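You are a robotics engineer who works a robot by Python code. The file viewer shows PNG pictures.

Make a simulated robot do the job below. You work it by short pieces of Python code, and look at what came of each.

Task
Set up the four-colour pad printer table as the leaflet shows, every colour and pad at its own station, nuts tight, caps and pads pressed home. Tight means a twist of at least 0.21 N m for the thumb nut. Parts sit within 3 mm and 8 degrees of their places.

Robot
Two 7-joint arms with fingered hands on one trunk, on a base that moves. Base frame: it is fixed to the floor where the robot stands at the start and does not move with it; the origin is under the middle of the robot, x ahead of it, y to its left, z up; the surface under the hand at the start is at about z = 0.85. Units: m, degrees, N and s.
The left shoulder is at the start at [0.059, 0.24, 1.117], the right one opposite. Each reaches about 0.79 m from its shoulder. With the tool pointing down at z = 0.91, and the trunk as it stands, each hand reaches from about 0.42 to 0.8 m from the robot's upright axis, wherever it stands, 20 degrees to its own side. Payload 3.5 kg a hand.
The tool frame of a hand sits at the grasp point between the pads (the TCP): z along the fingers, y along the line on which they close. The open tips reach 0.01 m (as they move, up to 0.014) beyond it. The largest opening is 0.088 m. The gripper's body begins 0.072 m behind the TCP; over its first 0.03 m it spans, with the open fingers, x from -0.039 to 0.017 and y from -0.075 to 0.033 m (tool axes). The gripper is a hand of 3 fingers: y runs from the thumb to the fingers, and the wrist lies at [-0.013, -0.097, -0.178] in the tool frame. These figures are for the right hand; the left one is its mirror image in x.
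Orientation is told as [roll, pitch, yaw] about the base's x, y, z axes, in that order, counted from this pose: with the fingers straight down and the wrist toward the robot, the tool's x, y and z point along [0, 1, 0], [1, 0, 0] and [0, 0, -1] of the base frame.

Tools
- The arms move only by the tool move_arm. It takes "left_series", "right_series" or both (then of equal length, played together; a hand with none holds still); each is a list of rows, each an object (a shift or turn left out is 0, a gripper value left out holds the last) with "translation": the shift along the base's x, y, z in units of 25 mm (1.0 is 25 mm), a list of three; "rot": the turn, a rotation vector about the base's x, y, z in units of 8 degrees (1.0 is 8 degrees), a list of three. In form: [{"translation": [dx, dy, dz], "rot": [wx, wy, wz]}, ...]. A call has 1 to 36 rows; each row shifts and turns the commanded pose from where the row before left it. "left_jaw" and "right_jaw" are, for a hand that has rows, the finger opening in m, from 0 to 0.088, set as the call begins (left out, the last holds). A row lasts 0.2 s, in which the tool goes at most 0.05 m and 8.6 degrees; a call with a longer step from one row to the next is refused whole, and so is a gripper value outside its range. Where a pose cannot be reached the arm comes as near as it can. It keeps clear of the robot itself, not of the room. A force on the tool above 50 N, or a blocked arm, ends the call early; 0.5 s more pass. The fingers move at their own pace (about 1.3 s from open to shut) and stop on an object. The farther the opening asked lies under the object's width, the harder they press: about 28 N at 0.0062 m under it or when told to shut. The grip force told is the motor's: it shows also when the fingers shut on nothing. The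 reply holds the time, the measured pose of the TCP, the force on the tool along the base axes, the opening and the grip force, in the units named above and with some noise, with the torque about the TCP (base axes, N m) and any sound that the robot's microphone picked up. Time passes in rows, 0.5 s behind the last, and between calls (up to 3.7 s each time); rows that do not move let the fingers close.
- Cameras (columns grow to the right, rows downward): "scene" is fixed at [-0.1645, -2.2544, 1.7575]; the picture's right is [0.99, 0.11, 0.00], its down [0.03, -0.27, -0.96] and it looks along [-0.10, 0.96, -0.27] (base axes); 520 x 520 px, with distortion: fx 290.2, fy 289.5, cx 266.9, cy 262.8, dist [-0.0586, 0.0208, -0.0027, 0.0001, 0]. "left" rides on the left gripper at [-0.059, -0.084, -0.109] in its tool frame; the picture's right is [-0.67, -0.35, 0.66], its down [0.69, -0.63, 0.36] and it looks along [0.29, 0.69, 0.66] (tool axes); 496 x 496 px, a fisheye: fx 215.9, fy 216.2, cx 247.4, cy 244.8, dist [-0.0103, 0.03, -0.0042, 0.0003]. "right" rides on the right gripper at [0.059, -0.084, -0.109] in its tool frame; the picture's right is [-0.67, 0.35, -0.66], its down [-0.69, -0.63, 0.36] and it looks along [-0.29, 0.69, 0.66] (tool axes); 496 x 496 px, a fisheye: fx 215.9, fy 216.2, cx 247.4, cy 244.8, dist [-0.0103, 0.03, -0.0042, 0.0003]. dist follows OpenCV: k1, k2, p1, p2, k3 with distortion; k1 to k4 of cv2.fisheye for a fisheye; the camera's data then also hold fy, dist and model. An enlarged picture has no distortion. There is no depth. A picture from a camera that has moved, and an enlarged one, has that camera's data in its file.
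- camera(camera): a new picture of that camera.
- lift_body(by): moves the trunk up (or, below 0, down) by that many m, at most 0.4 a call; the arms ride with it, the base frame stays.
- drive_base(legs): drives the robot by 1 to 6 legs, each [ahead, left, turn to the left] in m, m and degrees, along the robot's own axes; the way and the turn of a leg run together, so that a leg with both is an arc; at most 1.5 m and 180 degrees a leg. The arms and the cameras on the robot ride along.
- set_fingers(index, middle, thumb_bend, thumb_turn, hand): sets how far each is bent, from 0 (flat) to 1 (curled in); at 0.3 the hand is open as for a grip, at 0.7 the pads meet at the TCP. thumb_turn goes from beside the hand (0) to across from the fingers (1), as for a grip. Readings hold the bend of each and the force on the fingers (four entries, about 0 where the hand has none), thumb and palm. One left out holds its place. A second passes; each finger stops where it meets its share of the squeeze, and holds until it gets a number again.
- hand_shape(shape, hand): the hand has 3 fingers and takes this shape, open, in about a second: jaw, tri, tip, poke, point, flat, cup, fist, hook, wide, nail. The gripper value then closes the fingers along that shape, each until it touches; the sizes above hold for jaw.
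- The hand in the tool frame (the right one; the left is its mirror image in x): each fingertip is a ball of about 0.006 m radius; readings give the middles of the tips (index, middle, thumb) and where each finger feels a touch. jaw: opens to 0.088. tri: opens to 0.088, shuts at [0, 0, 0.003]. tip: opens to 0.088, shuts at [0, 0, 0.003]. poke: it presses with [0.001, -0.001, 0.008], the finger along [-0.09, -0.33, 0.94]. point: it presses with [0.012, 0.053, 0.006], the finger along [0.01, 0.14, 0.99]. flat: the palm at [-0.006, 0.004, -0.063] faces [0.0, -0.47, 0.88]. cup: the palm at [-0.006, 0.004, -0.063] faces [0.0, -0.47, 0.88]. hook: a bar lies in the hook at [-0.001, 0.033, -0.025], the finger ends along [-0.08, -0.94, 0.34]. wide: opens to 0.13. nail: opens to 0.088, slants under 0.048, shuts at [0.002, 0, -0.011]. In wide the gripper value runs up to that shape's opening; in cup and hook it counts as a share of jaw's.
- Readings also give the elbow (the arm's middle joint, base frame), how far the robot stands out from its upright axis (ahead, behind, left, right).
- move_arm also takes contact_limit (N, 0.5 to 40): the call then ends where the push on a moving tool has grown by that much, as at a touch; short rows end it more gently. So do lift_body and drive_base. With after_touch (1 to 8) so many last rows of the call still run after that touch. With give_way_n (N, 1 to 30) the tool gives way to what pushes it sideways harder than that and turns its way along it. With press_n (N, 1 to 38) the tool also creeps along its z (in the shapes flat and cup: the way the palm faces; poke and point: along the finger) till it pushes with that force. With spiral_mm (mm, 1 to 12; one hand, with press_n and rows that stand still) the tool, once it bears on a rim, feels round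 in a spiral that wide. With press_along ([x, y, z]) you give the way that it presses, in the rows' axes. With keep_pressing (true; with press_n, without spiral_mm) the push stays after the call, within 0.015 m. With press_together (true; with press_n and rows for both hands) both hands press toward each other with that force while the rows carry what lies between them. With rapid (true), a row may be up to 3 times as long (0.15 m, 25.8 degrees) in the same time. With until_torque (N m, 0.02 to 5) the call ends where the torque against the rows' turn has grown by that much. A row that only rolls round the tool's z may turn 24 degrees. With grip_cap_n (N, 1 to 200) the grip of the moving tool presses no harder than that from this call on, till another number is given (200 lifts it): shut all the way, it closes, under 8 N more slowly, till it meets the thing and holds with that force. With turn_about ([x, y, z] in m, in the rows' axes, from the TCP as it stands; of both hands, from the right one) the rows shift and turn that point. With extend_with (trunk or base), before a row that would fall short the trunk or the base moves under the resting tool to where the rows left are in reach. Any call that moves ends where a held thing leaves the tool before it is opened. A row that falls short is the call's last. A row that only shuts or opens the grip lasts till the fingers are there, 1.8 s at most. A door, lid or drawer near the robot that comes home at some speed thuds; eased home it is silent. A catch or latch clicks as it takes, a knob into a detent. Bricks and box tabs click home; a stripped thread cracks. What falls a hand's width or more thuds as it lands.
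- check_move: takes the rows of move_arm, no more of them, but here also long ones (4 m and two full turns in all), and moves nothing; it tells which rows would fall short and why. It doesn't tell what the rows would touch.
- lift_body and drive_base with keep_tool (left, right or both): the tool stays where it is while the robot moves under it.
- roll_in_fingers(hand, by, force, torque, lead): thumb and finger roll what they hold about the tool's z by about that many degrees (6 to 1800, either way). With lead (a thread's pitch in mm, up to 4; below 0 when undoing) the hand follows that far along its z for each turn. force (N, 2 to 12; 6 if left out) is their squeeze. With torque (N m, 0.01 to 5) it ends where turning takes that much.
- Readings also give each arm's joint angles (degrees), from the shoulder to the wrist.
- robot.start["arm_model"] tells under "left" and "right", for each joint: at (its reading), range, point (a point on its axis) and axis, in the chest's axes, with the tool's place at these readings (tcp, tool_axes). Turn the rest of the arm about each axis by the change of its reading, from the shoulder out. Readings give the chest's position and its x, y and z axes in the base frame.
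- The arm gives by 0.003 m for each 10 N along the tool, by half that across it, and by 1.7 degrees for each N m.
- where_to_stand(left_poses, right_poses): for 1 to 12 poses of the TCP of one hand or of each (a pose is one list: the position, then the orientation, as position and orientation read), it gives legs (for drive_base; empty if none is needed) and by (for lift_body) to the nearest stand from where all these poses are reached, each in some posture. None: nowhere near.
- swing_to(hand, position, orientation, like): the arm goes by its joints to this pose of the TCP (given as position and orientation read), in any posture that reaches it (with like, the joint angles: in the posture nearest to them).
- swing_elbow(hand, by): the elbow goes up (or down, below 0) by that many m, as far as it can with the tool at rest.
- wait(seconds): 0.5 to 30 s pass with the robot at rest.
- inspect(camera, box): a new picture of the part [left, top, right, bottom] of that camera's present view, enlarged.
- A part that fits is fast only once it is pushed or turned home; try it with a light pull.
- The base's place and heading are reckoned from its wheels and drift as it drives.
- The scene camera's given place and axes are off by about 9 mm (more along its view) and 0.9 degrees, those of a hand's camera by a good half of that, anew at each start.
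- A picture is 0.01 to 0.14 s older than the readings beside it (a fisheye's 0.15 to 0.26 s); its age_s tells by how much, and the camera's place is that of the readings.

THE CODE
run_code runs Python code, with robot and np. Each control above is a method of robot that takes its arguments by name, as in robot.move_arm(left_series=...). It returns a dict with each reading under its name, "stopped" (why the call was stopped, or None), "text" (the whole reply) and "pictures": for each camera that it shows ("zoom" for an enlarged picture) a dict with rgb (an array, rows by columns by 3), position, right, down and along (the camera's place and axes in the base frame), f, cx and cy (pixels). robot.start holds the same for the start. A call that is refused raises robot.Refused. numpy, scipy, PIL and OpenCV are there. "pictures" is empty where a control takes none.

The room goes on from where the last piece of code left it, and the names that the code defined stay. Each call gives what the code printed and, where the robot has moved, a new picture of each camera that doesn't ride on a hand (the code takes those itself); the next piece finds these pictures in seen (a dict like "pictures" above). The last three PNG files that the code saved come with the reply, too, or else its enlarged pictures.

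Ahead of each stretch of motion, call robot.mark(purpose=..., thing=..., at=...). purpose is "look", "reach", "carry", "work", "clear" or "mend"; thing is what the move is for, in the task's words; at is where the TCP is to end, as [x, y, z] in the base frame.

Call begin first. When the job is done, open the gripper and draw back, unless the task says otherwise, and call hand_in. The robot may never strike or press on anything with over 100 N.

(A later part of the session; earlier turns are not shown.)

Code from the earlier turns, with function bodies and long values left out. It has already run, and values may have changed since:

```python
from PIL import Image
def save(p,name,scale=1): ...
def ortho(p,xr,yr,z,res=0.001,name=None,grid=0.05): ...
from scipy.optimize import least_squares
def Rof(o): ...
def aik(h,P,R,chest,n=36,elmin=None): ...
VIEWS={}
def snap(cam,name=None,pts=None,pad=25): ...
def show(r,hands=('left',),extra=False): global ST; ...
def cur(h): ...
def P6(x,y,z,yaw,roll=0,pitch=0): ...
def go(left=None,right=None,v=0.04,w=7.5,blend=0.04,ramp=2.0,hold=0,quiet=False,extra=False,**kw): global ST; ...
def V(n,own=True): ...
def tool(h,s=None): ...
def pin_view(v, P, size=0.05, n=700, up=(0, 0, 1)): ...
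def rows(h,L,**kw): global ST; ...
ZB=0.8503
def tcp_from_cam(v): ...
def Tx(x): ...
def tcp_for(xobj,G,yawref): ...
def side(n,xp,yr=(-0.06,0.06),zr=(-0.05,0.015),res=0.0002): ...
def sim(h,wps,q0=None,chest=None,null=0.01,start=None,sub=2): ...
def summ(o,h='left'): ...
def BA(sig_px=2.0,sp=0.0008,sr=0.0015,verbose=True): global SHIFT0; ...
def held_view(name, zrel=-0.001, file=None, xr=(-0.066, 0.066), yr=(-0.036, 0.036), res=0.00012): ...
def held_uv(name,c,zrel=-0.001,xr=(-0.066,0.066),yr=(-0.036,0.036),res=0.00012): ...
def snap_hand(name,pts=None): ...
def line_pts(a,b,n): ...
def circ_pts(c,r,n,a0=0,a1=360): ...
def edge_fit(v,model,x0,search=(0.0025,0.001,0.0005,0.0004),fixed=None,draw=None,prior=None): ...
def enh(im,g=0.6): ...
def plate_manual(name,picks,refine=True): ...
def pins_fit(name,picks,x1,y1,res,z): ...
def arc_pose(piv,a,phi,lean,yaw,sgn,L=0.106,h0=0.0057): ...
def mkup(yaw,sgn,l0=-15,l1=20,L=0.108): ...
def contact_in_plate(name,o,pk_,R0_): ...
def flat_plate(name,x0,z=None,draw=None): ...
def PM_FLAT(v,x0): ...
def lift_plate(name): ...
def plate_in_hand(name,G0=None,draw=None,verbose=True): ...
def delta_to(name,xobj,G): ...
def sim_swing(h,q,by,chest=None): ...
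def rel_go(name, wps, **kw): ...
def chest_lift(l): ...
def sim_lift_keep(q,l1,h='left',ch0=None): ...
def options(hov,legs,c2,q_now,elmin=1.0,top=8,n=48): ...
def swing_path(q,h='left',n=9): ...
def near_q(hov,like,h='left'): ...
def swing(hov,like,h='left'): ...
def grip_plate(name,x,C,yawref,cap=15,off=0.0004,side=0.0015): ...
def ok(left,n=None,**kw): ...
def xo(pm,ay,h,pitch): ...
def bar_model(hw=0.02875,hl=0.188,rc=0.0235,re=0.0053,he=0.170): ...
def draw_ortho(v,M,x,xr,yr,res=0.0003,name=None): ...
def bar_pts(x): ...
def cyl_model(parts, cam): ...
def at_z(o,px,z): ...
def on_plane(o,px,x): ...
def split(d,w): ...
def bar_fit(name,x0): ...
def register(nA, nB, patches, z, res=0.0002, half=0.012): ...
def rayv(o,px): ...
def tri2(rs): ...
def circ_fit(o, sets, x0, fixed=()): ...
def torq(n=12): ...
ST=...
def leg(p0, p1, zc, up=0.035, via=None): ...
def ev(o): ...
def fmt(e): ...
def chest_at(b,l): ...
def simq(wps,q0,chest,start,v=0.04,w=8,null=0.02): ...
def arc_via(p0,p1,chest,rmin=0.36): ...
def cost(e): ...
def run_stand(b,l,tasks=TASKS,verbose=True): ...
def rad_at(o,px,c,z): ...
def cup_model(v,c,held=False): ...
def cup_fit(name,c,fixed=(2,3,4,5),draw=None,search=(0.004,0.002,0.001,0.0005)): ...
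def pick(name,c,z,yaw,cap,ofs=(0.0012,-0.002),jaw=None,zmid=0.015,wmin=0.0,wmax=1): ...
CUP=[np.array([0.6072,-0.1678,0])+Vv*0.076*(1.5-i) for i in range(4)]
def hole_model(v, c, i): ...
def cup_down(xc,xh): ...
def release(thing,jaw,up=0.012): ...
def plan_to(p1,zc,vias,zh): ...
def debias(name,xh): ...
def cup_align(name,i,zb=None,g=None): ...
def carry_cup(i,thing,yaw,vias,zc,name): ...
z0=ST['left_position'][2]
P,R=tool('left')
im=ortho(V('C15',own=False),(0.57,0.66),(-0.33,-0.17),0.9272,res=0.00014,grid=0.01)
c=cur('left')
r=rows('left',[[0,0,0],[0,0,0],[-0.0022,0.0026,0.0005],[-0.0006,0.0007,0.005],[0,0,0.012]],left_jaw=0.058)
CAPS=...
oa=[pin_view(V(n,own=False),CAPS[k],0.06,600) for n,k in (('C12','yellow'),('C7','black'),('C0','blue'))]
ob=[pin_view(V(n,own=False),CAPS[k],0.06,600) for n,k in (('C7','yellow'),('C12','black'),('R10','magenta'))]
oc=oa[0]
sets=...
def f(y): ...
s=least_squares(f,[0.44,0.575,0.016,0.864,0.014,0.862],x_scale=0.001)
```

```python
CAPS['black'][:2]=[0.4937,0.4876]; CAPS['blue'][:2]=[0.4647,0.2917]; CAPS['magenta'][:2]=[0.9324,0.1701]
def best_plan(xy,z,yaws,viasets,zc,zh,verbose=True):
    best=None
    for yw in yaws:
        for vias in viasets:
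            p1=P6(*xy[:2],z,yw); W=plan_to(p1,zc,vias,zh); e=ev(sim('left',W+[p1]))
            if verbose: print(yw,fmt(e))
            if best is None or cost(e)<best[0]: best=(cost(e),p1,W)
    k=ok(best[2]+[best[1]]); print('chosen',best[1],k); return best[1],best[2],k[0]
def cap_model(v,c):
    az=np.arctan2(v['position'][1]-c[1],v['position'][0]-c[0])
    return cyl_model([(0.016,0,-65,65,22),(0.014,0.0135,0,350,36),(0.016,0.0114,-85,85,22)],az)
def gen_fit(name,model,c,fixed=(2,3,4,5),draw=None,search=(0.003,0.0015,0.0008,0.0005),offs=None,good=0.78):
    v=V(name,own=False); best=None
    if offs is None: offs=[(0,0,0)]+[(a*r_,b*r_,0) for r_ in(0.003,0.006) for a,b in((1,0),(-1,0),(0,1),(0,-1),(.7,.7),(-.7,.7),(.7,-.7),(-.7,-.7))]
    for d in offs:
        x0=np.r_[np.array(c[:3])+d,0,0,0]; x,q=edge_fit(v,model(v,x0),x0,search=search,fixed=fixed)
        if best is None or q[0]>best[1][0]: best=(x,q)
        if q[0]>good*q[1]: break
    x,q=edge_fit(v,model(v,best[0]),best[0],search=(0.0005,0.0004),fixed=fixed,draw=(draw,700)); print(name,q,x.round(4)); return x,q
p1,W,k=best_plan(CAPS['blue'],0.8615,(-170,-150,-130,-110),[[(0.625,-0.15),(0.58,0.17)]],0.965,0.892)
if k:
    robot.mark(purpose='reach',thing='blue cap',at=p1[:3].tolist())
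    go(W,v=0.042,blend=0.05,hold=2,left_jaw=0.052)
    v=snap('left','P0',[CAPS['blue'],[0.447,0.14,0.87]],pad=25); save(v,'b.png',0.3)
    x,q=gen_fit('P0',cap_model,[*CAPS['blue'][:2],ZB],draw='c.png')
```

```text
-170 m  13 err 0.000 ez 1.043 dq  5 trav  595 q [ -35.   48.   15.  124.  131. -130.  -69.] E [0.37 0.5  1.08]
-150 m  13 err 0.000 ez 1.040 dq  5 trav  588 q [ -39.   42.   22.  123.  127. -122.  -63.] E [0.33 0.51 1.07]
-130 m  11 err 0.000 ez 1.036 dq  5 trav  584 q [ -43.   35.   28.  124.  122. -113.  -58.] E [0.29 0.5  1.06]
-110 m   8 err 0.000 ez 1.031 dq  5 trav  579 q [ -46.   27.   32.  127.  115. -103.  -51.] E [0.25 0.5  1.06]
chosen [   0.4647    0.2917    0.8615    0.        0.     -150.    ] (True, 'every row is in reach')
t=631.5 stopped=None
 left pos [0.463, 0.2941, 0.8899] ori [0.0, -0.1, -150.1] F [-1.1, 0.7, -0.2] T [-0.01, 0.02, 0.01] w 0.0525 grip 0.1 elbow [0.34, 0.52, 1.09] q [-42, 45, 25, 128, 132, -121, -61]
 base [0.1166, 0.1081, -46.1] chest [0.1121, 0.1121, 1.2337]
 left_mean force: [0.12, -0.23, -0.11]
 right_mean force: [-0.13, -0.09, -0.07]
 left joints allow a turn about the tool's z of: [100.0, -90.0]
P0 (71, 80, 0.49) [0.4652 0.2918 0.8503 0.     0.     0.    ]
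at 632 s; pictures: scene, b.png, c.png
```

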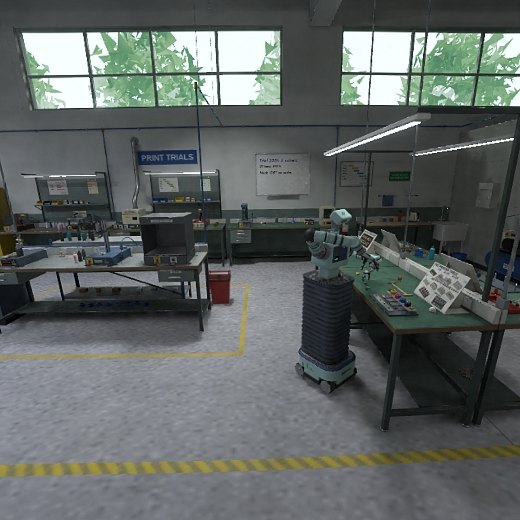

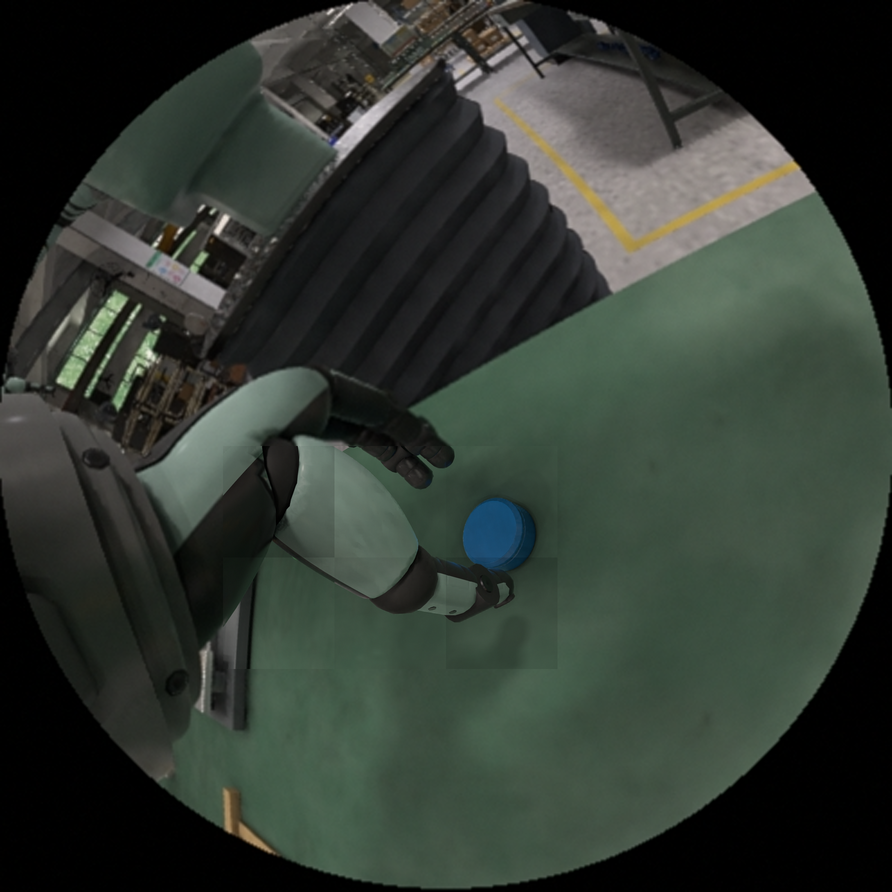

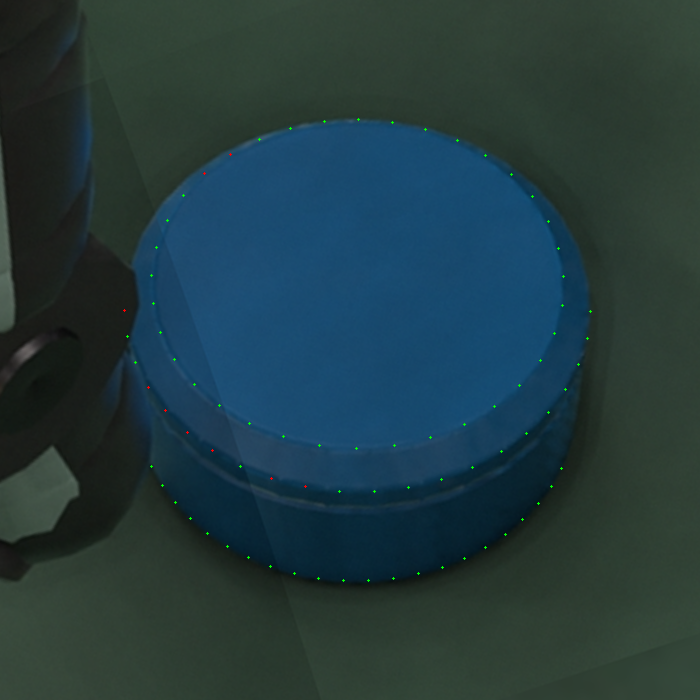

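```python
def pick2(name,model,c,zt,yaw,cap,ofs=(0.0012,-0.002),zmid=0.014,wmin=0.0,wmax=1,jaw=None):
    # zt: TCP height over the thing's foot
    R=Rof(np.array([0,0,float(yaw)])); g=np.array(c[:3])-R@[ofs[0],ofs[1],0]; z=c[2]+zt
    kw={} if jaw is None else dict(left_jaw=jaw)
    rel_go(name,[P6(g[0],g[1],z+zmid,yaw),P6(g[0],g[1],z+0.0012,yaw)],v=0.014,blend=0.008,hold=1,quiet=True,**kw)
    snap('left',name+'b',[c[:3],np.array(c[:3])+[0,0,zt]],pad=22); x,q=gen_fit(name+'b',model,c,fixed=(3,4,5),search=(0.002,0.001,0.0005),draw='c.png',good=0.7)
    P,Rc=tcp_from_cam(VIEWS[name+'b']); d=x[:3]-Rc@[ofs[0],ofs[1],0]+[0,0,zt]-P; print('trim',d.round(4))
    if q[0]<0.55*q[1] or np.abs(d).max()>0.005: print('poor fit'); return False
    r=rows('left',[d.tolist()]+[[0,0,0]]*4,left_jaw=0.0,grip_cap_n=cap,quiet=True)
    if r['left_finger_force']<cap*0.75: r=rows('left',[[0,0,0]]*3,quiet=True)
    show(r,extra=True); return r['left_finger_force']>=cap*0.7 and wmin<r['left_width']<wmax
NECK=[np.array([0.595,-0.0558,0.9272]),np.array([0.6045,-0.1309,0.9272]),np.array([0.6118,-0.2058,0.9272]),np.array([0.6215,-0.2812,0.9272])]
def neck_model(v,c):
    az=np.arctan2(v['position'][1]-c[1],v['position'][0]-c[0])
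    return cyl_model([(0.0111,0.0502,-50,50,12),(0.0111,0.0414,-70,70,18),(0.0226,0.0381,-45,80,22)],az)
def carry_cap(i,thing,yaw,viasets,name,zc=0.968,zh=0.948):
    R=Rof(np.array([0,0,float(yaw)])); h=NECK[i]-R@[0.001,-0.002,0]
    p1,W,k=best_plan(h,0.93,(yaw,),viasets,zc,zh)
    if not k: return False
    W[0][2]=0.915; W[-2][2]=zc-0.003
    robot.mark(purpose='carry',thing=thing,at=[float(h[0]),float(h[1]),0.93])
    r=go(W,v=0.04,blend=0.03,hold=2,extra=True)
    P,R=tool('left'); snap('left',name,[P,NECK[i],NECK[i]-[0,0,0.02]],pad=28)
    globals()['oc']=pin_view(V(name,own=False),P-[0,0,0.015],0.075,900); Image.fromarray(enh(oc['rgb'],0.8)).save('a.png'); return True
def cap_align(name,i,g=(0.001,-0.002,0.0115)):
    P,R=tcp_from_cam(VIEWS[name]); v=V(name,own=False)
    xc,qc=gen_fit(name,cap_model,P+R@g,fixed=(5,),search=(0.002,0.001,0.0005),good=0.72,draw=None); o1=edge_fit.last
    xn,qn=gen_fit(name,neck_model,NECK[i]-[0,0,0.0505],fixed=(2,3,4,5),search=(0.002,0.001,0.0005),good=0.7); o2=edge_fit.last
    Image.fromarray(np.hstack([enh(o1['rgb'],0.8),enh(o2['rgb'],0.8)])).save('b.png')
    print('in hand',(R.T@(xc[:3]-P)).round(4),'delta to neck top',(xn[:3]+[0,0,0.051]-xc[:3]).round(4)); return xc,xn
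if pick2('P0',cap_model,x,0.0115,-150,16,wmin=0.015,wmax=0.032):
    if carry_cap(2,'blue cap',-115,[[(0.58,0.17),(0.615,-0.12)]],'P1'): res=cap_align('P1',2)
```

```text
P0b (70, 80, 0.44) [0.465  0.2928 0.8502 0.     0.     0.    ]
trim [-0.0002  0.0028 -0.0042]
t=634.2 stopped=None
 left pos [0.4608, 0.2925, 0.8622] ori [0.0, -0.1, -150.1] F [-0.4, -0.1, 1.0] T [-0.04, 0.0, 0.0] w 0.0242 grip 15.9 elbow [0.33, 0.51, 1.07] q [-40, 41, 22, 125, 127, -122, -63]
   tips [[-0.0052, 0.0158, 0.0031], [0.0092, 0.0163, 0.0034], [-0.0003, -0.0218, 0.0018]] ff [4.7, 3.0, 0.0, 0.0, 7.9, 0.0]
 base [0.1167, 0.1081, -46.1] chest [0.1113, 0.1113, 1.2335]
 left_mean force: [0.17, -0.19, -0.01]
 left_touch: [[-0.0037, 0.012, 0.0032], [0.008, 0.0121, 0.0048], [-0.0004, -0.0184, 0.0019]]
 right_mean force: [0.05, -0.04, 0.04]
 left joints allow a turn about the tool's z of: [120.0, -90.0]
-115 m  12 err 0.000 ez 1.073 dq  5 trav  456 q [ 50.  29. -26.  69.  96. -88. -19.] E [0.55 0.14 1.07]
chosen [   0.61004846   -0.20719       0.93          0.            0.         -115.        ] (True, 'every row is in reach')
t=639.4 stopped=None
 left pos [0.6075, -0.2097, 0.9475] ori [0.2, -0.2, -115.2] F [0.7, -0.1, -0.5] T [0.01, 0.0, 0.01] w 0.0218 grip 16.0 elbow [0.55, 0.14, 1.07] q [50, 29, -24, 73, 96, -92, -15]
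   tips [[-0.0052, 0.0158, 0.0031], [0.0092, 0.0163, 0.0034], [-0.0021, -0.0213, 0.0017]] ff [10.0, 7.2, 0.0, 0.0, 15.9, 0.1]
 base [0.1167, 0.1081, -46.1] chest [0.1132, 0.1101, 1.2332]
 left_mean force: [-0.06, -0.18, -0.31]
 left_touch: [[-0.0036, 0.0125, 0.0029], [0.0066, 0.0133, 0.0039], [-0.0012, -0.0169, 0.0032]]
 right_mean force: [-0.11, 0.36, 0.12]
 left joints allow a turn about the tool's z of: [50.0, -170.0]
P1 (52, 80, 0.26) [ 0.611  -0.2085  0.9361  0.8685 -0.1147  0.    ]
P1 (48, 52, 0.36) [ 0.6121 -0.2065  0.8767  0.      0.      0.    ]
in hand [ 0.0021 -0.0019  0.0111] delta to neck top [ 0.0011  0.002  -0.0084]
at 639 s; pictures: scene, c.png, a.png, b.png
```

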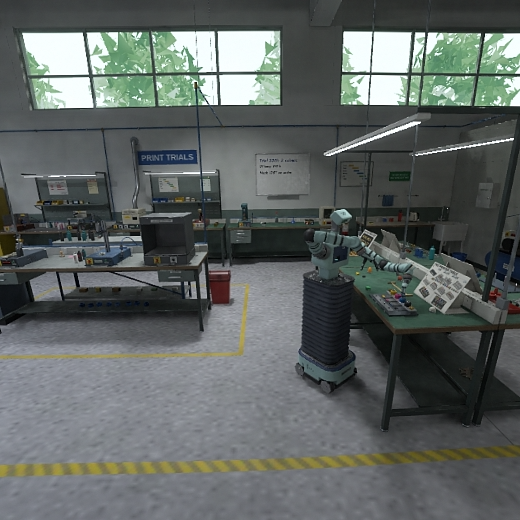

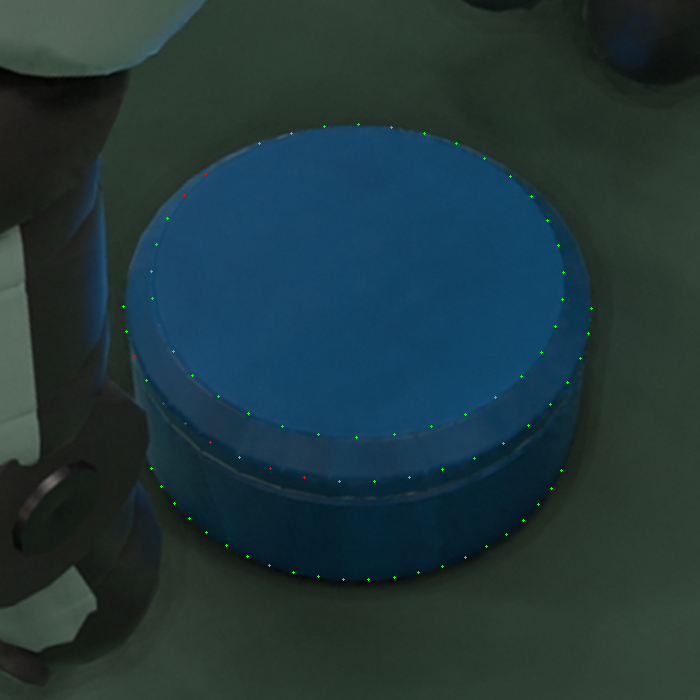

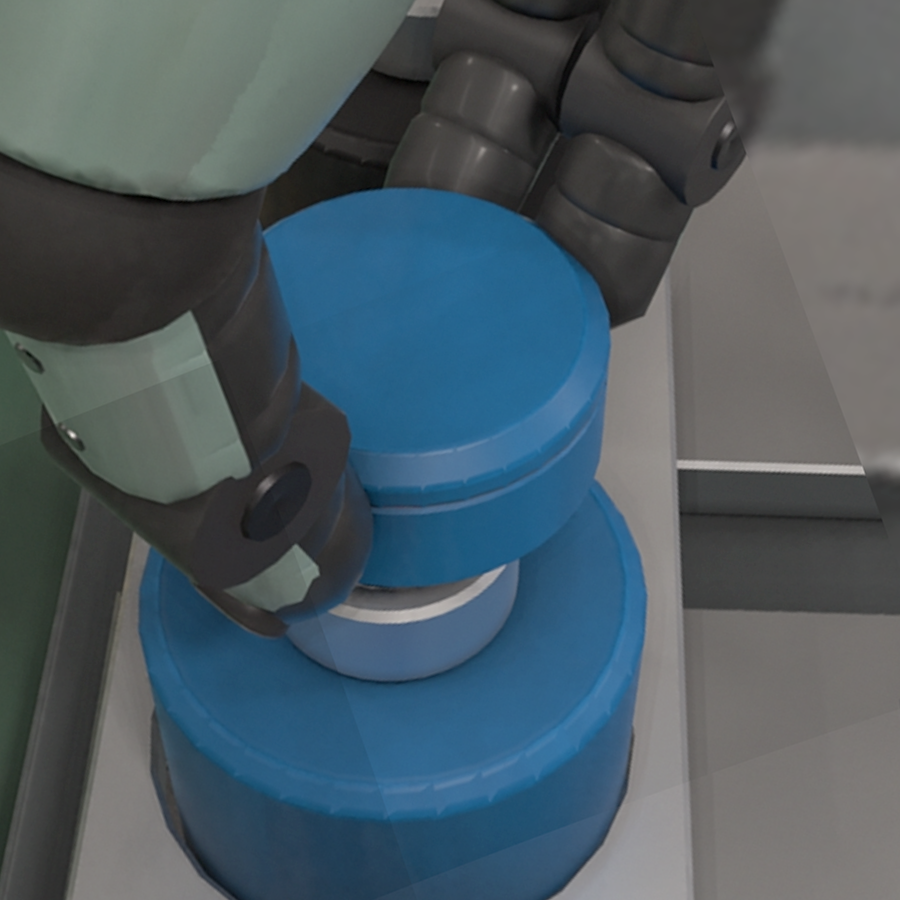

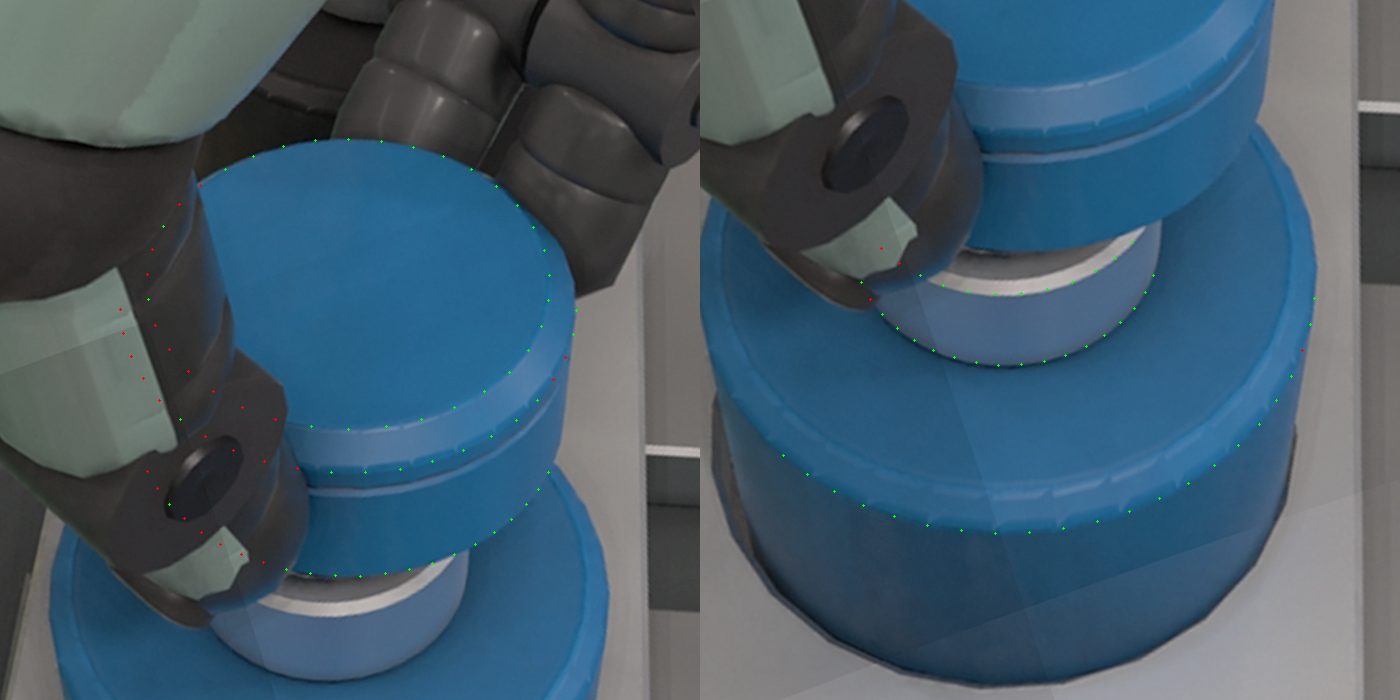

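```python
xc,xn=res; d=xn[:3]+[0,0,0.051]-xc[:3]; z0=ST['left_position'][2]
L=[[d[0]*0.6,d[1]*0.6,-0.002],[d[0]*0.4,d[1]*0.4,-0.0028],[0,0,-0.002]]+[[0,0,-0.0015]]*8+[[0,0,0]]
r=rows('left',L,contact_limit=4); print('down',z0-r['left_position'][2])
P,R=tool('left'); snap('left','P2',[P,NECK[2]-[0,0,0.02]],pad=25)
oc=pin_view(V('P2',own=False),P-[0,0,0.012],0.07,900); Image.fromarray(enh(oc['rgb'],0.8)).save('a.png')
res2=cap_align('P2',2,g=(0.0021,-0.0019,0.0111))
```

```text
t=641.1 stopped=stopped in row 6 (left hand): the force on the tool changed by as much as was asked; the commanded pose now lies on the row's line, as far along as the tool got
 left pos [0.611, -0.2079, 0.9409] ori [0.2, -0.2, -115.2] F [0.2, -0.5, 2.1] T [-0.02, 0.06, 0.02] w 0.0219 grip 16.2 elbow [0.55, 0.14, 1.07] q [49, 29, -24, 72, 96, -91, -16]
   tips [[-0.0052, 0.0158, 0.0031], [0.0092, 0.0163, 0.0034], [-0.0004, -0.0211, 0.0017]] ff [10.0, 7.7, 0.0, 0.0, 16.1, 0.0]
 base [0.1167, 0.1081, -46.1] chest [0.113, 0.1102, 1.2332]
 left_touch: [[-0.0043, 0.0129, 0.0038], [0.0069, 0.0129, 0.0034], [0.0002, -0.0167, 0.0024]]
 left joints allow a turn about the tool's z of: [50.0, -170.0]
 stopped in row 6 (left hand): the force on the tool changed by as much as was asked; the commanded pose now lies on the row's line, as far along as the tool got
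down 0.00660000000000005
P2 (59, 80, 0.25) [ 0.6142 -0.2059  0.9292  2.0053  2.6441  0.    ]
P2 (38, 52, 0.13) [ 0.6125 -0.2065  0.8767  0.      0.      0.    ]
in hand [ 0.0024 -0.0018  0.011 ] delta to neck top [-0.0017 -0.0007 -0.0015]
at 641 s; pictures: scene, a.png, b.png
```

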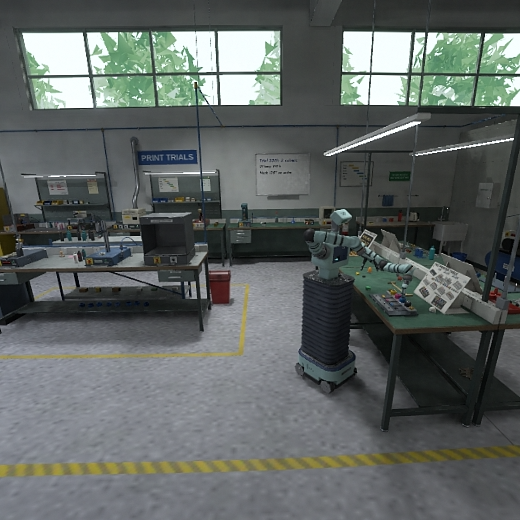

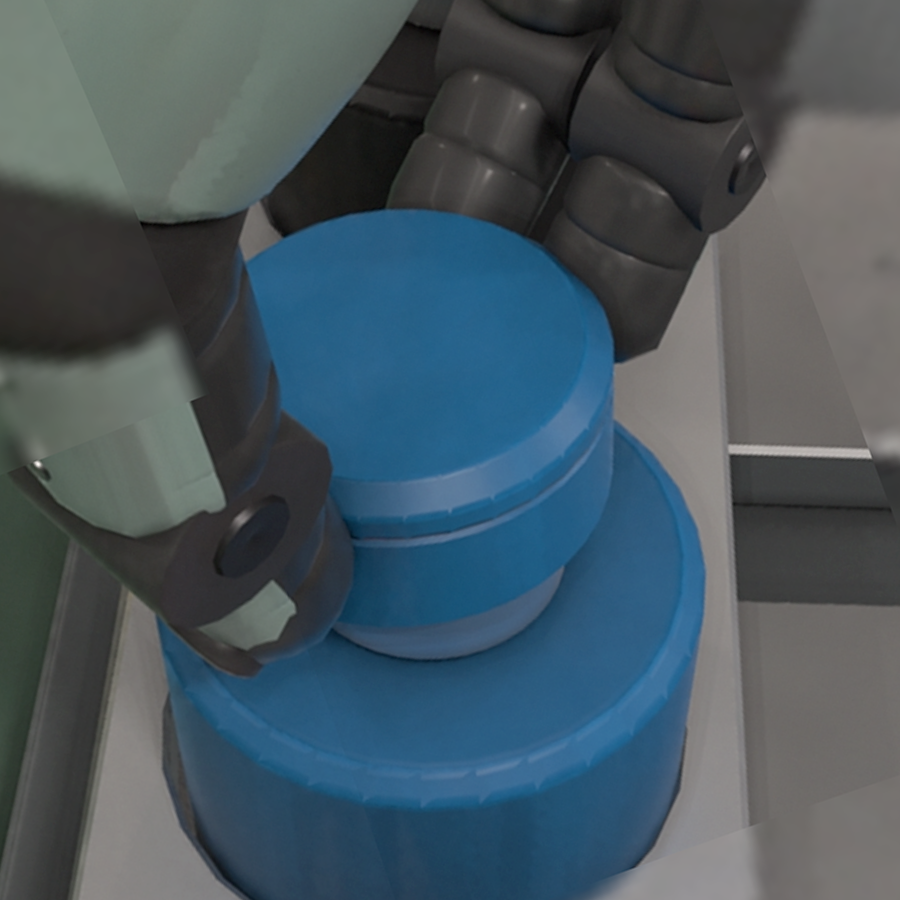

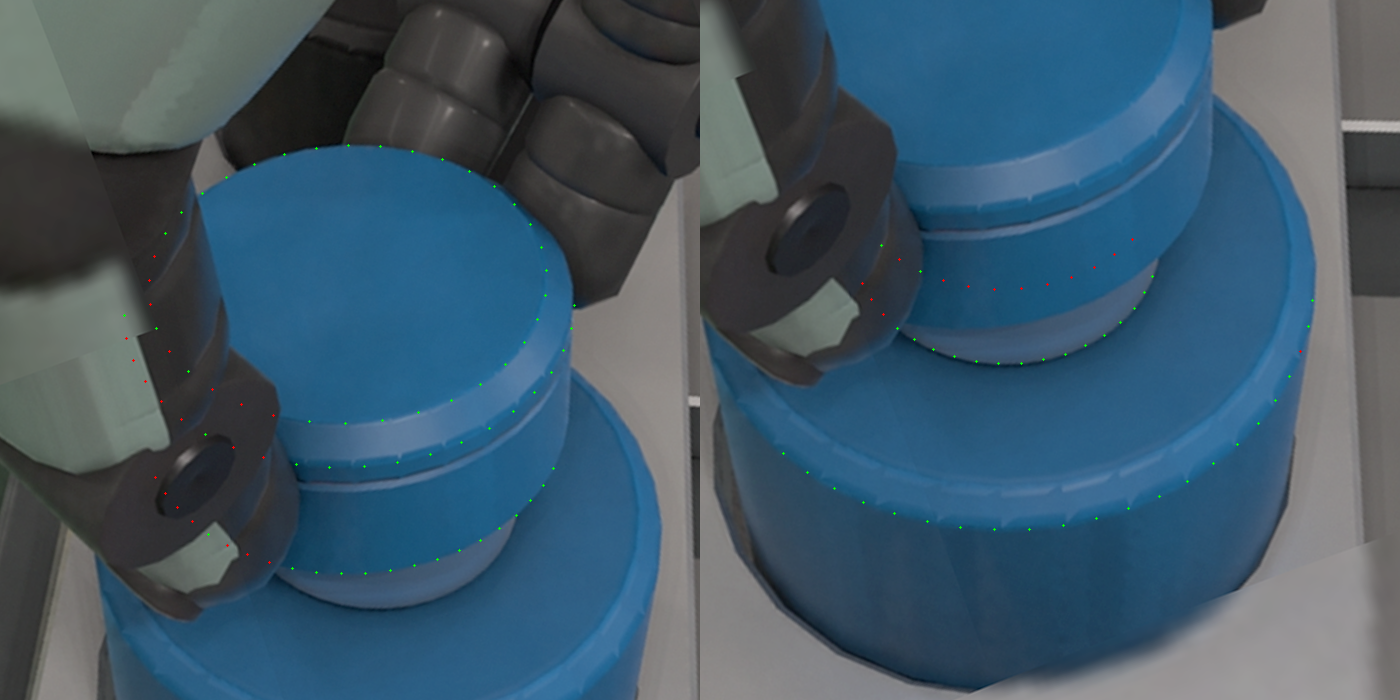

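```python
z0=ST['left_position'][2]
r=rows('left',[[-0.0009,-0.0004,0.0003],[-0.0008,-0.0003,0]]+[[0,0,0]]*4,press_n=3); print('down',z0-r['left_position'][2])
P,R=tool('left'); snap('left','P3',[P,NECK[2]-[0,0,0.02]],pad=25)
res2=cap_align('P3',2,g=(0.0024,-0.0018,0.011))
```

```text
t=642.8 stopped=None
 left pos [0.6091, -0.2077, 0.9384] ori [0.2, -0.2, -115.2] F [0.4, 0.6, 0.2] T [0.01, 0.03, -0.02] w 0.0209 grip 16.7 elbow [0.55, 0.14, 1.07] q [49, 29, -24, 72, 95, -90, -16]
   tips [[-0.0052, 0.0158, 0.0031], [0.0109, 0.0164, 0.0033], [-0.001, -0.0209, 0.002]] ff [9.2, 6.6, 0.0, 0.1, 15.1, 0.0]
 base [0.1167, 0.1081, -46.1] chest [0.1132, 0.1102, 1.2332]
 left_mean force: [-0.09, 0.23, 0.23]
 left_touch: [[-0.0038, 0.0121, 0.0028], [0.0079, 0.0122, 0.0037], [0.0003, -0.0181, 0.0021]]
 right_mean force: [0.14, 0.1, -0.07]
 left joints allow a turn about the tool's z of: [50.0, -170.0]
down 0.0024999999999999467
P3 (58, 80, 0.24) [ 0.6111 -0.2076  0.9259  1.2215  0.4977  0.    ]
P3 (35, 52, 0.45) [ 0.611  -0.2083  0.8767  0.      0.      0.    ]
in hand [ 0.0025 -0.0023  0.0108] delta to neck top [-0.0002 -0.0007  0.0018]
at 643 s; pictures: scene, b.png
```

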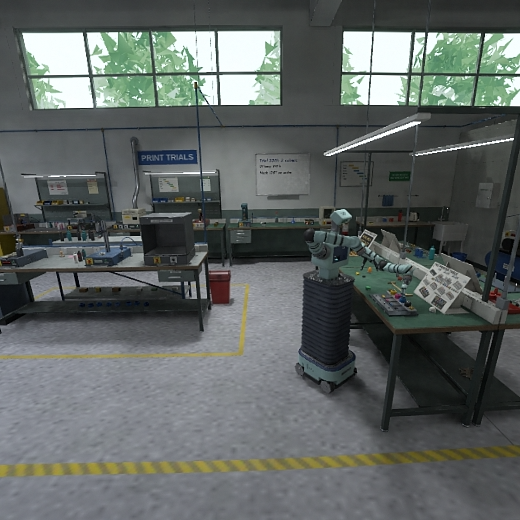

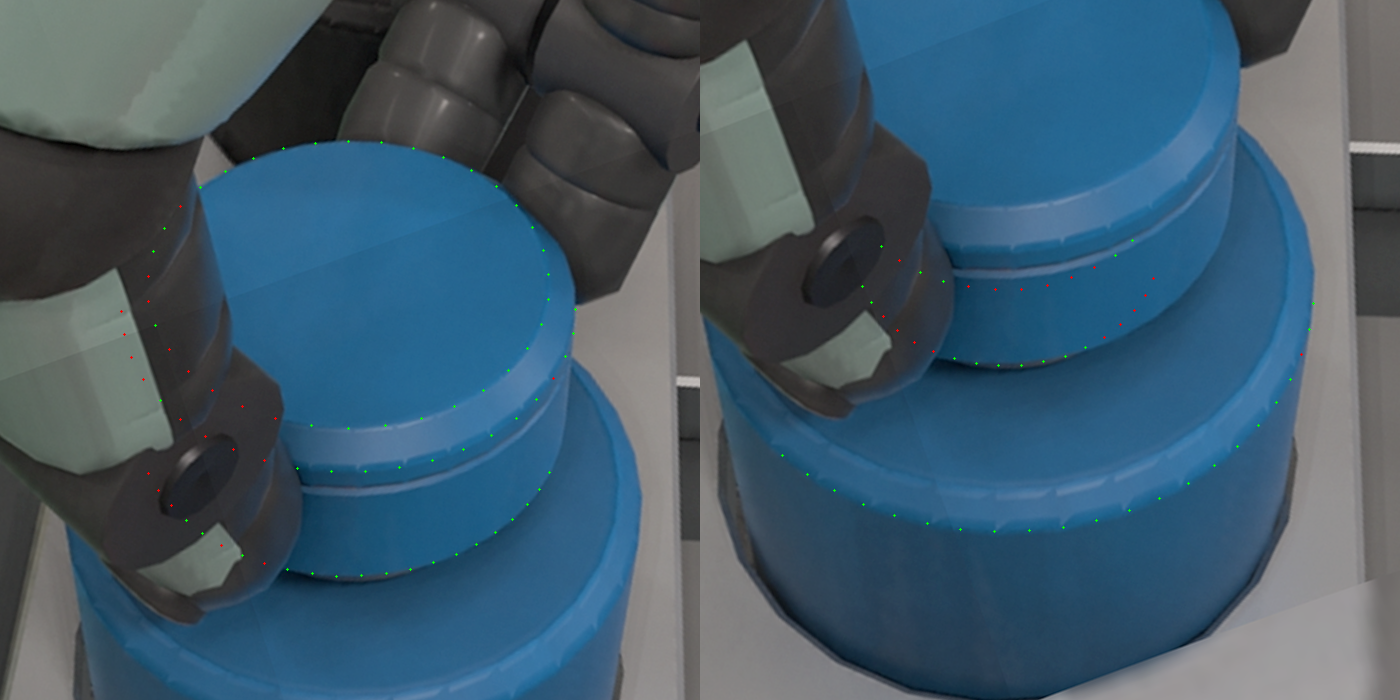

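```python
robot.mark(purpose='work',thing='blue cap',at=[0.609,-0.2077,0.93])
z0=ST['left_position'][2]
r=rows('left',[[0,0,0]]*8,press_n=15,left_jaw=0.0,grip_cap_n=24); print('down',z0-r['left_position'][2])
P,R=tool('left'); snap('left','P4',[P,NECK[2]-[0,0,0.02]],pad=25)
res2=cap_align('P4',2,g=(0.0024,-0.002,0.010))
oc=pin_view(V('P4',own=False),P-[0,0,0.012],0.07,900); Image.fromarray(enh(oc['rgb'],0.8)).save('a.png')
```

```text
t=644.5 stopped=None
 left pos [0.6082, -0.2079, 0.9305] ori [0.3, -0.3, -115.1] F [0.6, 1.6, 14.9] T [0.06, -0.06, 0.02] w 0.0208 grip 23.8 elbow [0.55, 0.14, 1.07] q [49, 28, -24, 70, 95, -89, -18]
   tips [[-0.0034, 0.0148, 0.0032], [0.0095, 0.0156, 0.0016], [0.0004, -0.0215, 0.002]] ff [15.7, 9.8, 0.0, 0.0, 25.1, 0.0]
 base [0.1167, 0.1082, -46.1] chest [0.1096, 0.1117, 1.2332]
 left_mean force: [1.07, 0.57, 10.65]
 left_touch: [[-0.0034, 0.0119, 0.0035], [0.0076, 0.0124, 0.0018], [0.0, -0.0185, 0.0019]]
 right_mean force: [-0.1, 0.02, -0.19]
 left joints allow a turn about the tool's z of: [50.0, -170.0]
 heard: snap
down 0.007900000000000018
P4 (53, 80, 0.24) [ 0.612  -0.2057  0.9201 -0.0828 -0.6646  0.    ]
P4 (24, 52, 0.29) [ 0.6118 -0.2072  0.8767  0.      0.      0.    ]
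in hand [ 0.0033 -0.0025  0.009 ] delta to neck top [-0.0002 -0.0015  0.0076]
at 645 s; pictures: scene, b.png, a.png
```

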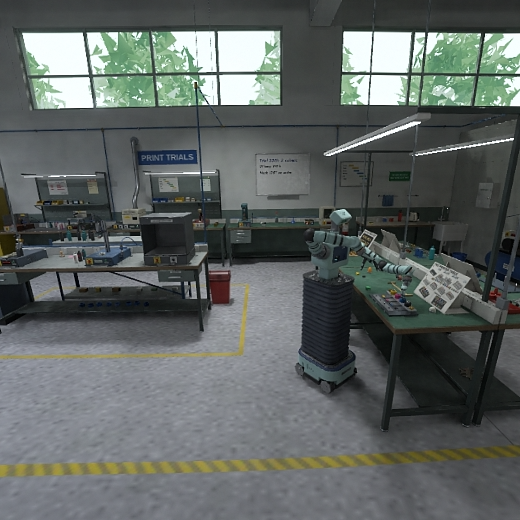

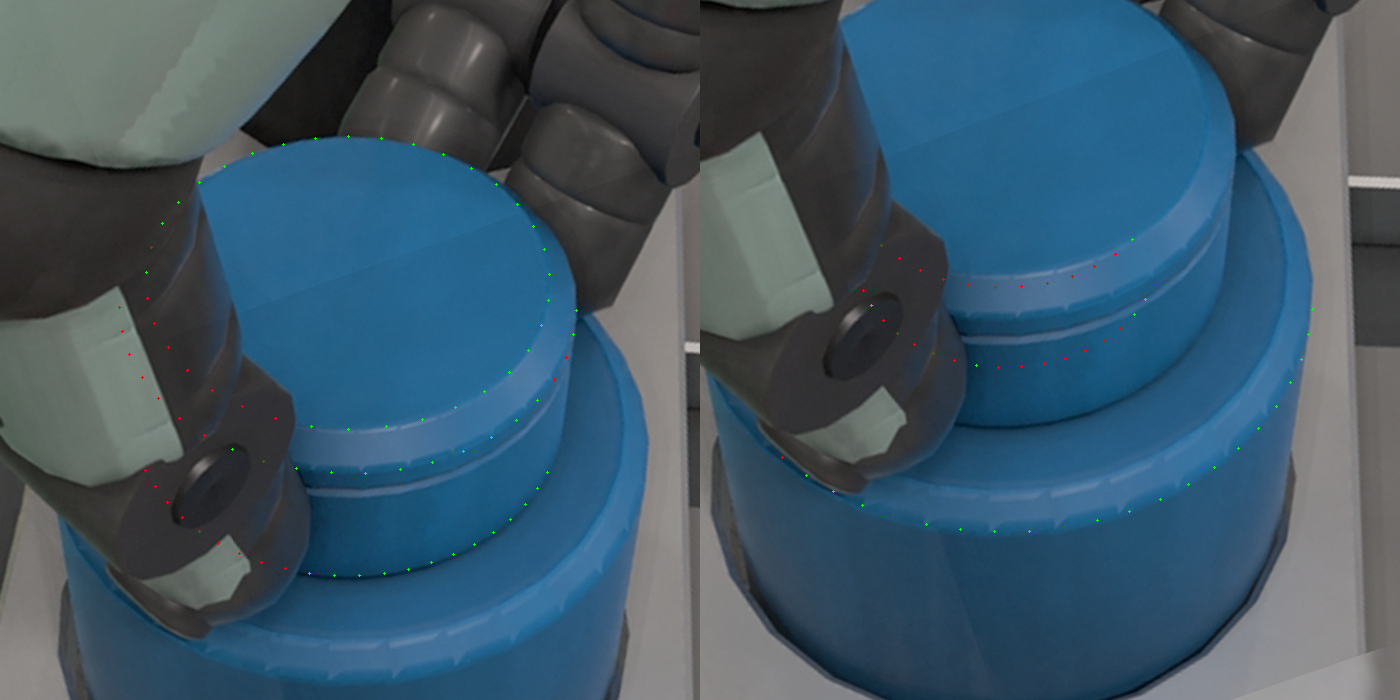

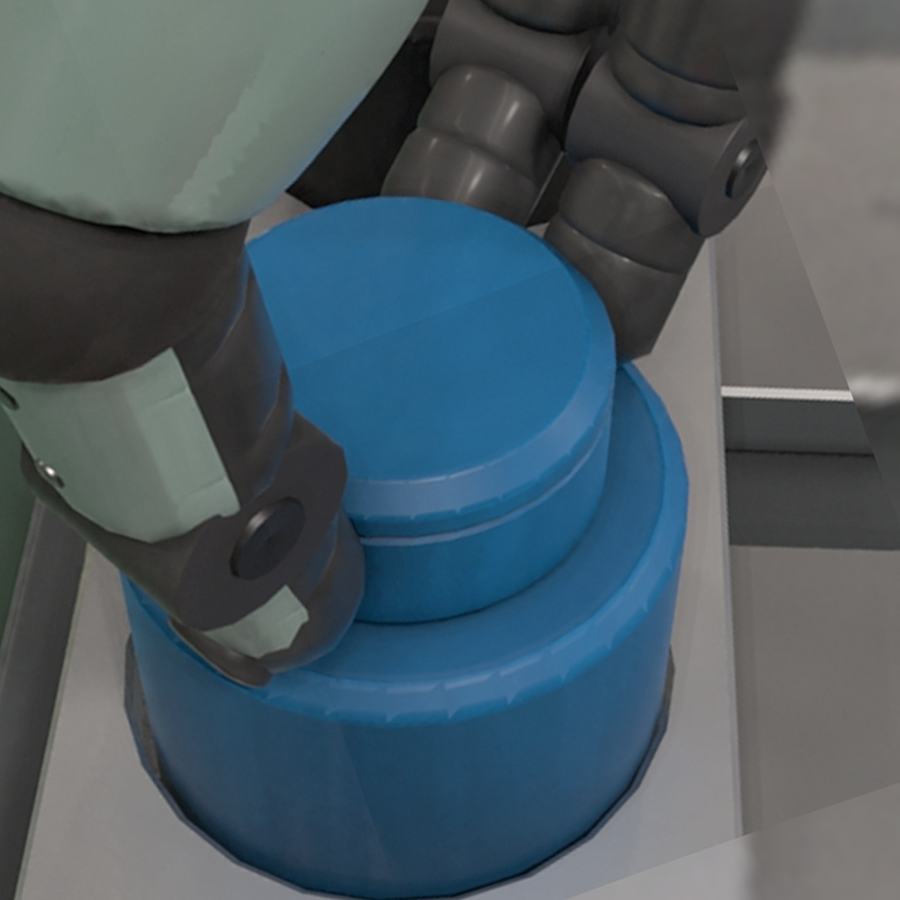

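```python
def unload_release(thing,jaw,f):
    c=cur('left'); robot.mark(purpose='clear',thing=thing,at=[float(c[0]),float(c[1]),float(c[2]+0.04)])
    r=rows('left',[[0,0,0.0003*f*0.85]],quiet=True); print('unloaded',r['left_contact_force'])
    return rows('left',[[0,0,0]]*2+[[0,0,0.004],[0,0,0.012]],left_jaw=jaw,quiet=True)
unload_release('blue cap',0.05,15)
p1,W,k=best_plan(CAPS['black'],0.8615,(-150,-125,-100,-75,-50),[[(0.62,-0.10),(0.635,0.28)]],0.968,0.892)
if k:
    robot.mark(purpose='reach',thing='black cap',at=p1[:3].tolist())
    go(W,v=0.042,blend=0.05,hold=2,left_jaw=0.052)
    v=snap('left','P5',[CAPS['black']],pad=25); save(v,'b.png',0.3)
    x,q=gen_fit('P5',cap_model,[*CAPS['black'][:2],ZB],draw='c.png')
```

```text
unloaded [0.2, 0.8, 8.0]
-150 m   8 err 0.000 ez 1.072 dq  4 trav  523 q [ -47.   40.   42.   95.  141. -143.  -86.] E [0.3  0.53 1.1 ]
-125 m   8 err 0.000 ez 1.070 dq  4 trav  506 q [ -48.   35.   48.   93.  139. -133.  -77.] E [0.28 0.52 1.09]
-100 m   8 err 0.000 ez 1.069 dq  5 trav  498 q [ -48.   28.   53.   95.  134. -121.  -67.] E [0.25 0.51 1.08]
-75 m   7 err 0.000 ez 1.067 dq  5 trav  492 q [ -49.   20.   58.   99.  126. -107.  -57.] E [0.21 0.49 1.07]
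-50 m   6 err 0.000 ez 1.059 dq  5 trav  483 q [-51.  11.  60. 107. 114. -91. -44.] E [0.17 0.47 1.06]
chosen [   0.4937    0.4876    0.8615    0.        0.     -100.    ] (True, 'every row is in reach')
t=652.8 stopped=None
 left pos [0.4916, 0.4885, 0.8919] ori [0.0, -0.1, -100.0] F [-0.4, 0.5, 0.7] T [0.01, -0.03, -0.01] w 0.0517 grip 0.0 elbow [0.24, 0.52, 1.1] q [-53, 30, 55, 99, 139, -120, -65]
 base [0.1166, 0.1081, -46.1] chest [0.111, 0.1137, 1.2306]
 left_mean force: [-0.19, -0.02, 0.15]
 right_mean force: [0.29, -0.12, 0.05]
 left joints allow a turn about the tool's z of: [150.0, -110.0]
P5 (65, 80, 0.5) [0.4948 0.4867 0.8503 0.     0.     0.    ]
at 653 s; pictures: scene, b.png, c.png
```

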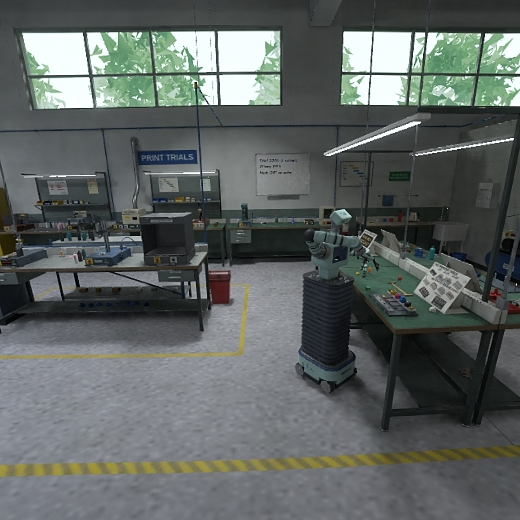

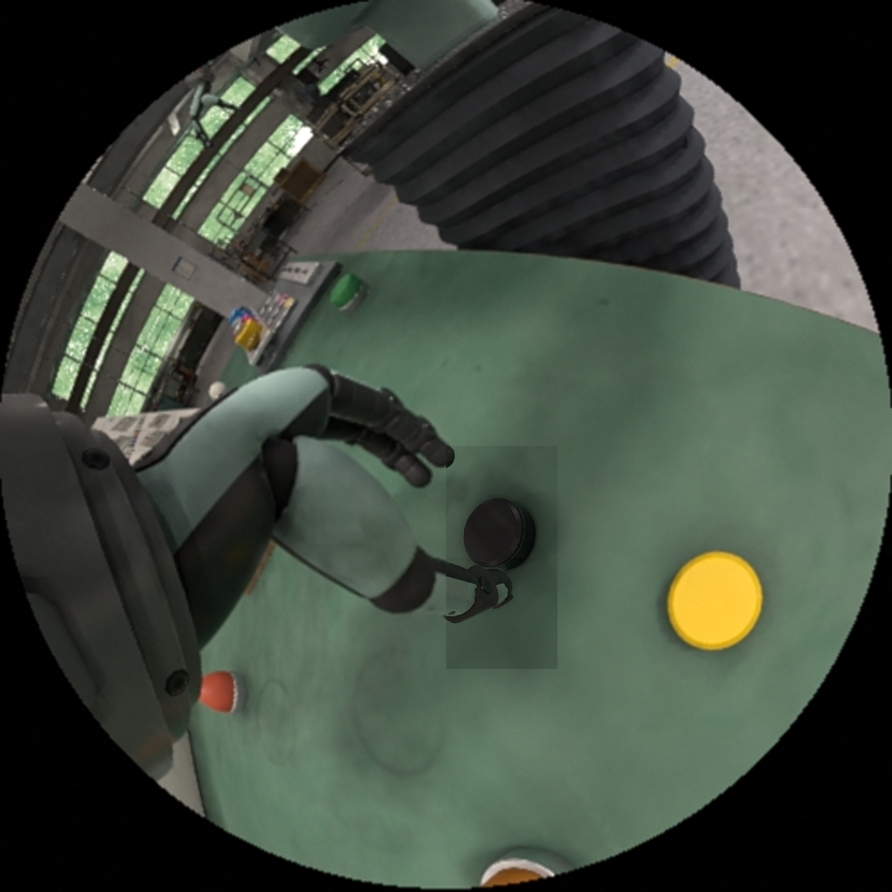

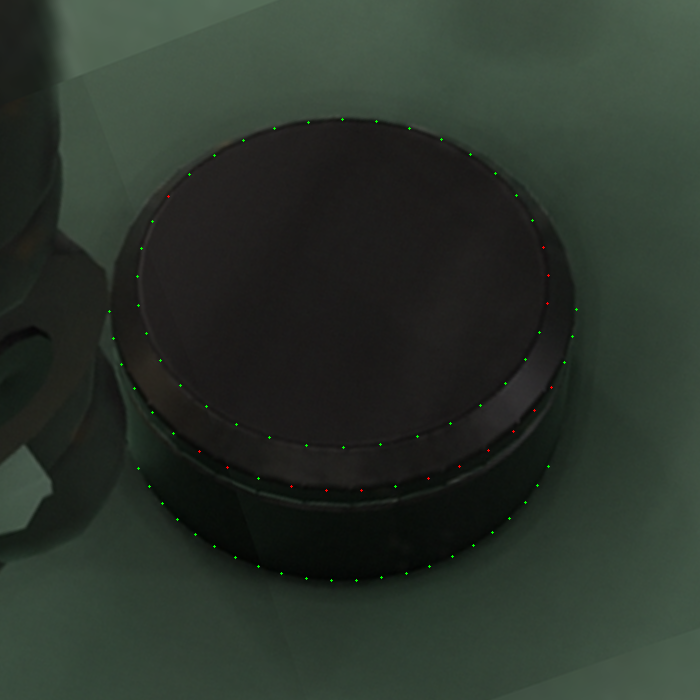

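```python
def unload_release(thing,jaw,f):
    c=cur('left'); robot.mark(purpose='clear',thing=thing,at=[float(c[0]),float(c[1]),float(c[2]+0.04)])
    r=rows('left',[[0,0,0.00024*f]]*2,quiet=True); print('unloaded',r['left_contact_force'])
    return rows('left',[[0,0,0]]*2+[[0,0,0.004],[0,0,0.012]],left_jaw=jaw,quiet=True)
if pick2('P5',cap_model,x,0.0118,-100,16,wmin=0.015,wmax=0.032):
    if carry_cap(3,'black cap',-85,[[(0.64,0.28),(0.628,-0.17)]],'P6',zc=0.97): res=cap_align('P6',3,g=(0.002,-0.002,0.0115))
```

```text
P5b (69, 80, 0.3) [0.4931 0.487  0.8491 0.     0.     0.    ]
trim [-0.0031  0.0003 -0.0012]
t=655.5 stopped=None
 left pos [0.4913, 0.4846, 0.8629] ori [0.0, 0.3, -99.9] F [-0.7, -0.4, 0.7] T [0.03, -0.02, 0.0] w 0.0254 grip 13.6 elbow [0.24, 0.51, 1.08] q [-50, 28, 53, 97, 134, -119, -67]
   tips [[-0.0054, 0.0176, 0.0039], [0.009, 0.018, 0.0029], [0.0002, -0.0225, 0.003]] ff [3.2, 1.9, 0.1, 0.1, 5.3, 0.0]
 base [0.1167, 0.1081, -46.1] chest [0.1108, 0.1136, 1.2306]
 left_mean force: [-0.24, 0.04, 0.2]
 left_touch: [[-0.0038, 0.014, 0.0036], [0.0079, 0.0125, 0.0025], [0.0002, -0.0176, 0.0024]]
 right_mean force: [0.33, -0.01, -0.19]
 left joints allow a turn about the tool's z of: [150.0, -100.0]
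-85 m   6 err 0.000 ez 1.062 dq  6 trav  608 q [ 57.  20. -29.  59.  69. -74.   9.] E [0.53 0.08 1.08]
chosen [  0.62067812  -0.28327955   0.93         0.           0.         -85.        ] (True, 'every row is in reach')
t=661.7 stopped=None
 left pos [0.6194, -0.2847, 0.949] ori [0.0, -0.1, -84.9] F [0.4, -0.1, -0.8] T [0.0, 0.01, 0.01] w 0.0216 grip 11.5 elbow [0.54, 0.09, 1.09] q [57, 21, -28, 64, 70, -78, 13]
   tips [[-0.0052, 0.0111, 0.0018], [0.0091, 0.0168, 0.0037], [-0.0001, -0.0192, 0.0019]] ff [2.7, 7.7, 0.0, 0.0, 9.1, 0.2]
 base [0.1167, 0.1081, -46.1] chest [0.1137, 0.1103, 1.2327]
 left_mean force: [0.05, 0.06, -0.24]
 left_touch: [[-0.0019, 0.0082, 0.0012], [0.0094, 0.0136, 0.004], [0.002, -0.0162, 0.0017]]
 right_mean force: [-0.32, -0.13, -0.08]
 left joints allow a turn about the tool's z of: [40.0, -100.0]
P6 (29, 80, 0.5) [ 0.6253 -0.2799  0.9348  7.0393 -7.7799  0.    ]
P6 (48, 52, 0.34) [ 0.6235 -0.282   0.8767  0.      0.      0.    ]
in hand [ 0.0055 -0.0044  0.0136] delta to neck top [-0.0018 -0.0021 -0.0071]
at 662 s; pictures: scene, c.png, a.png, b.png
```

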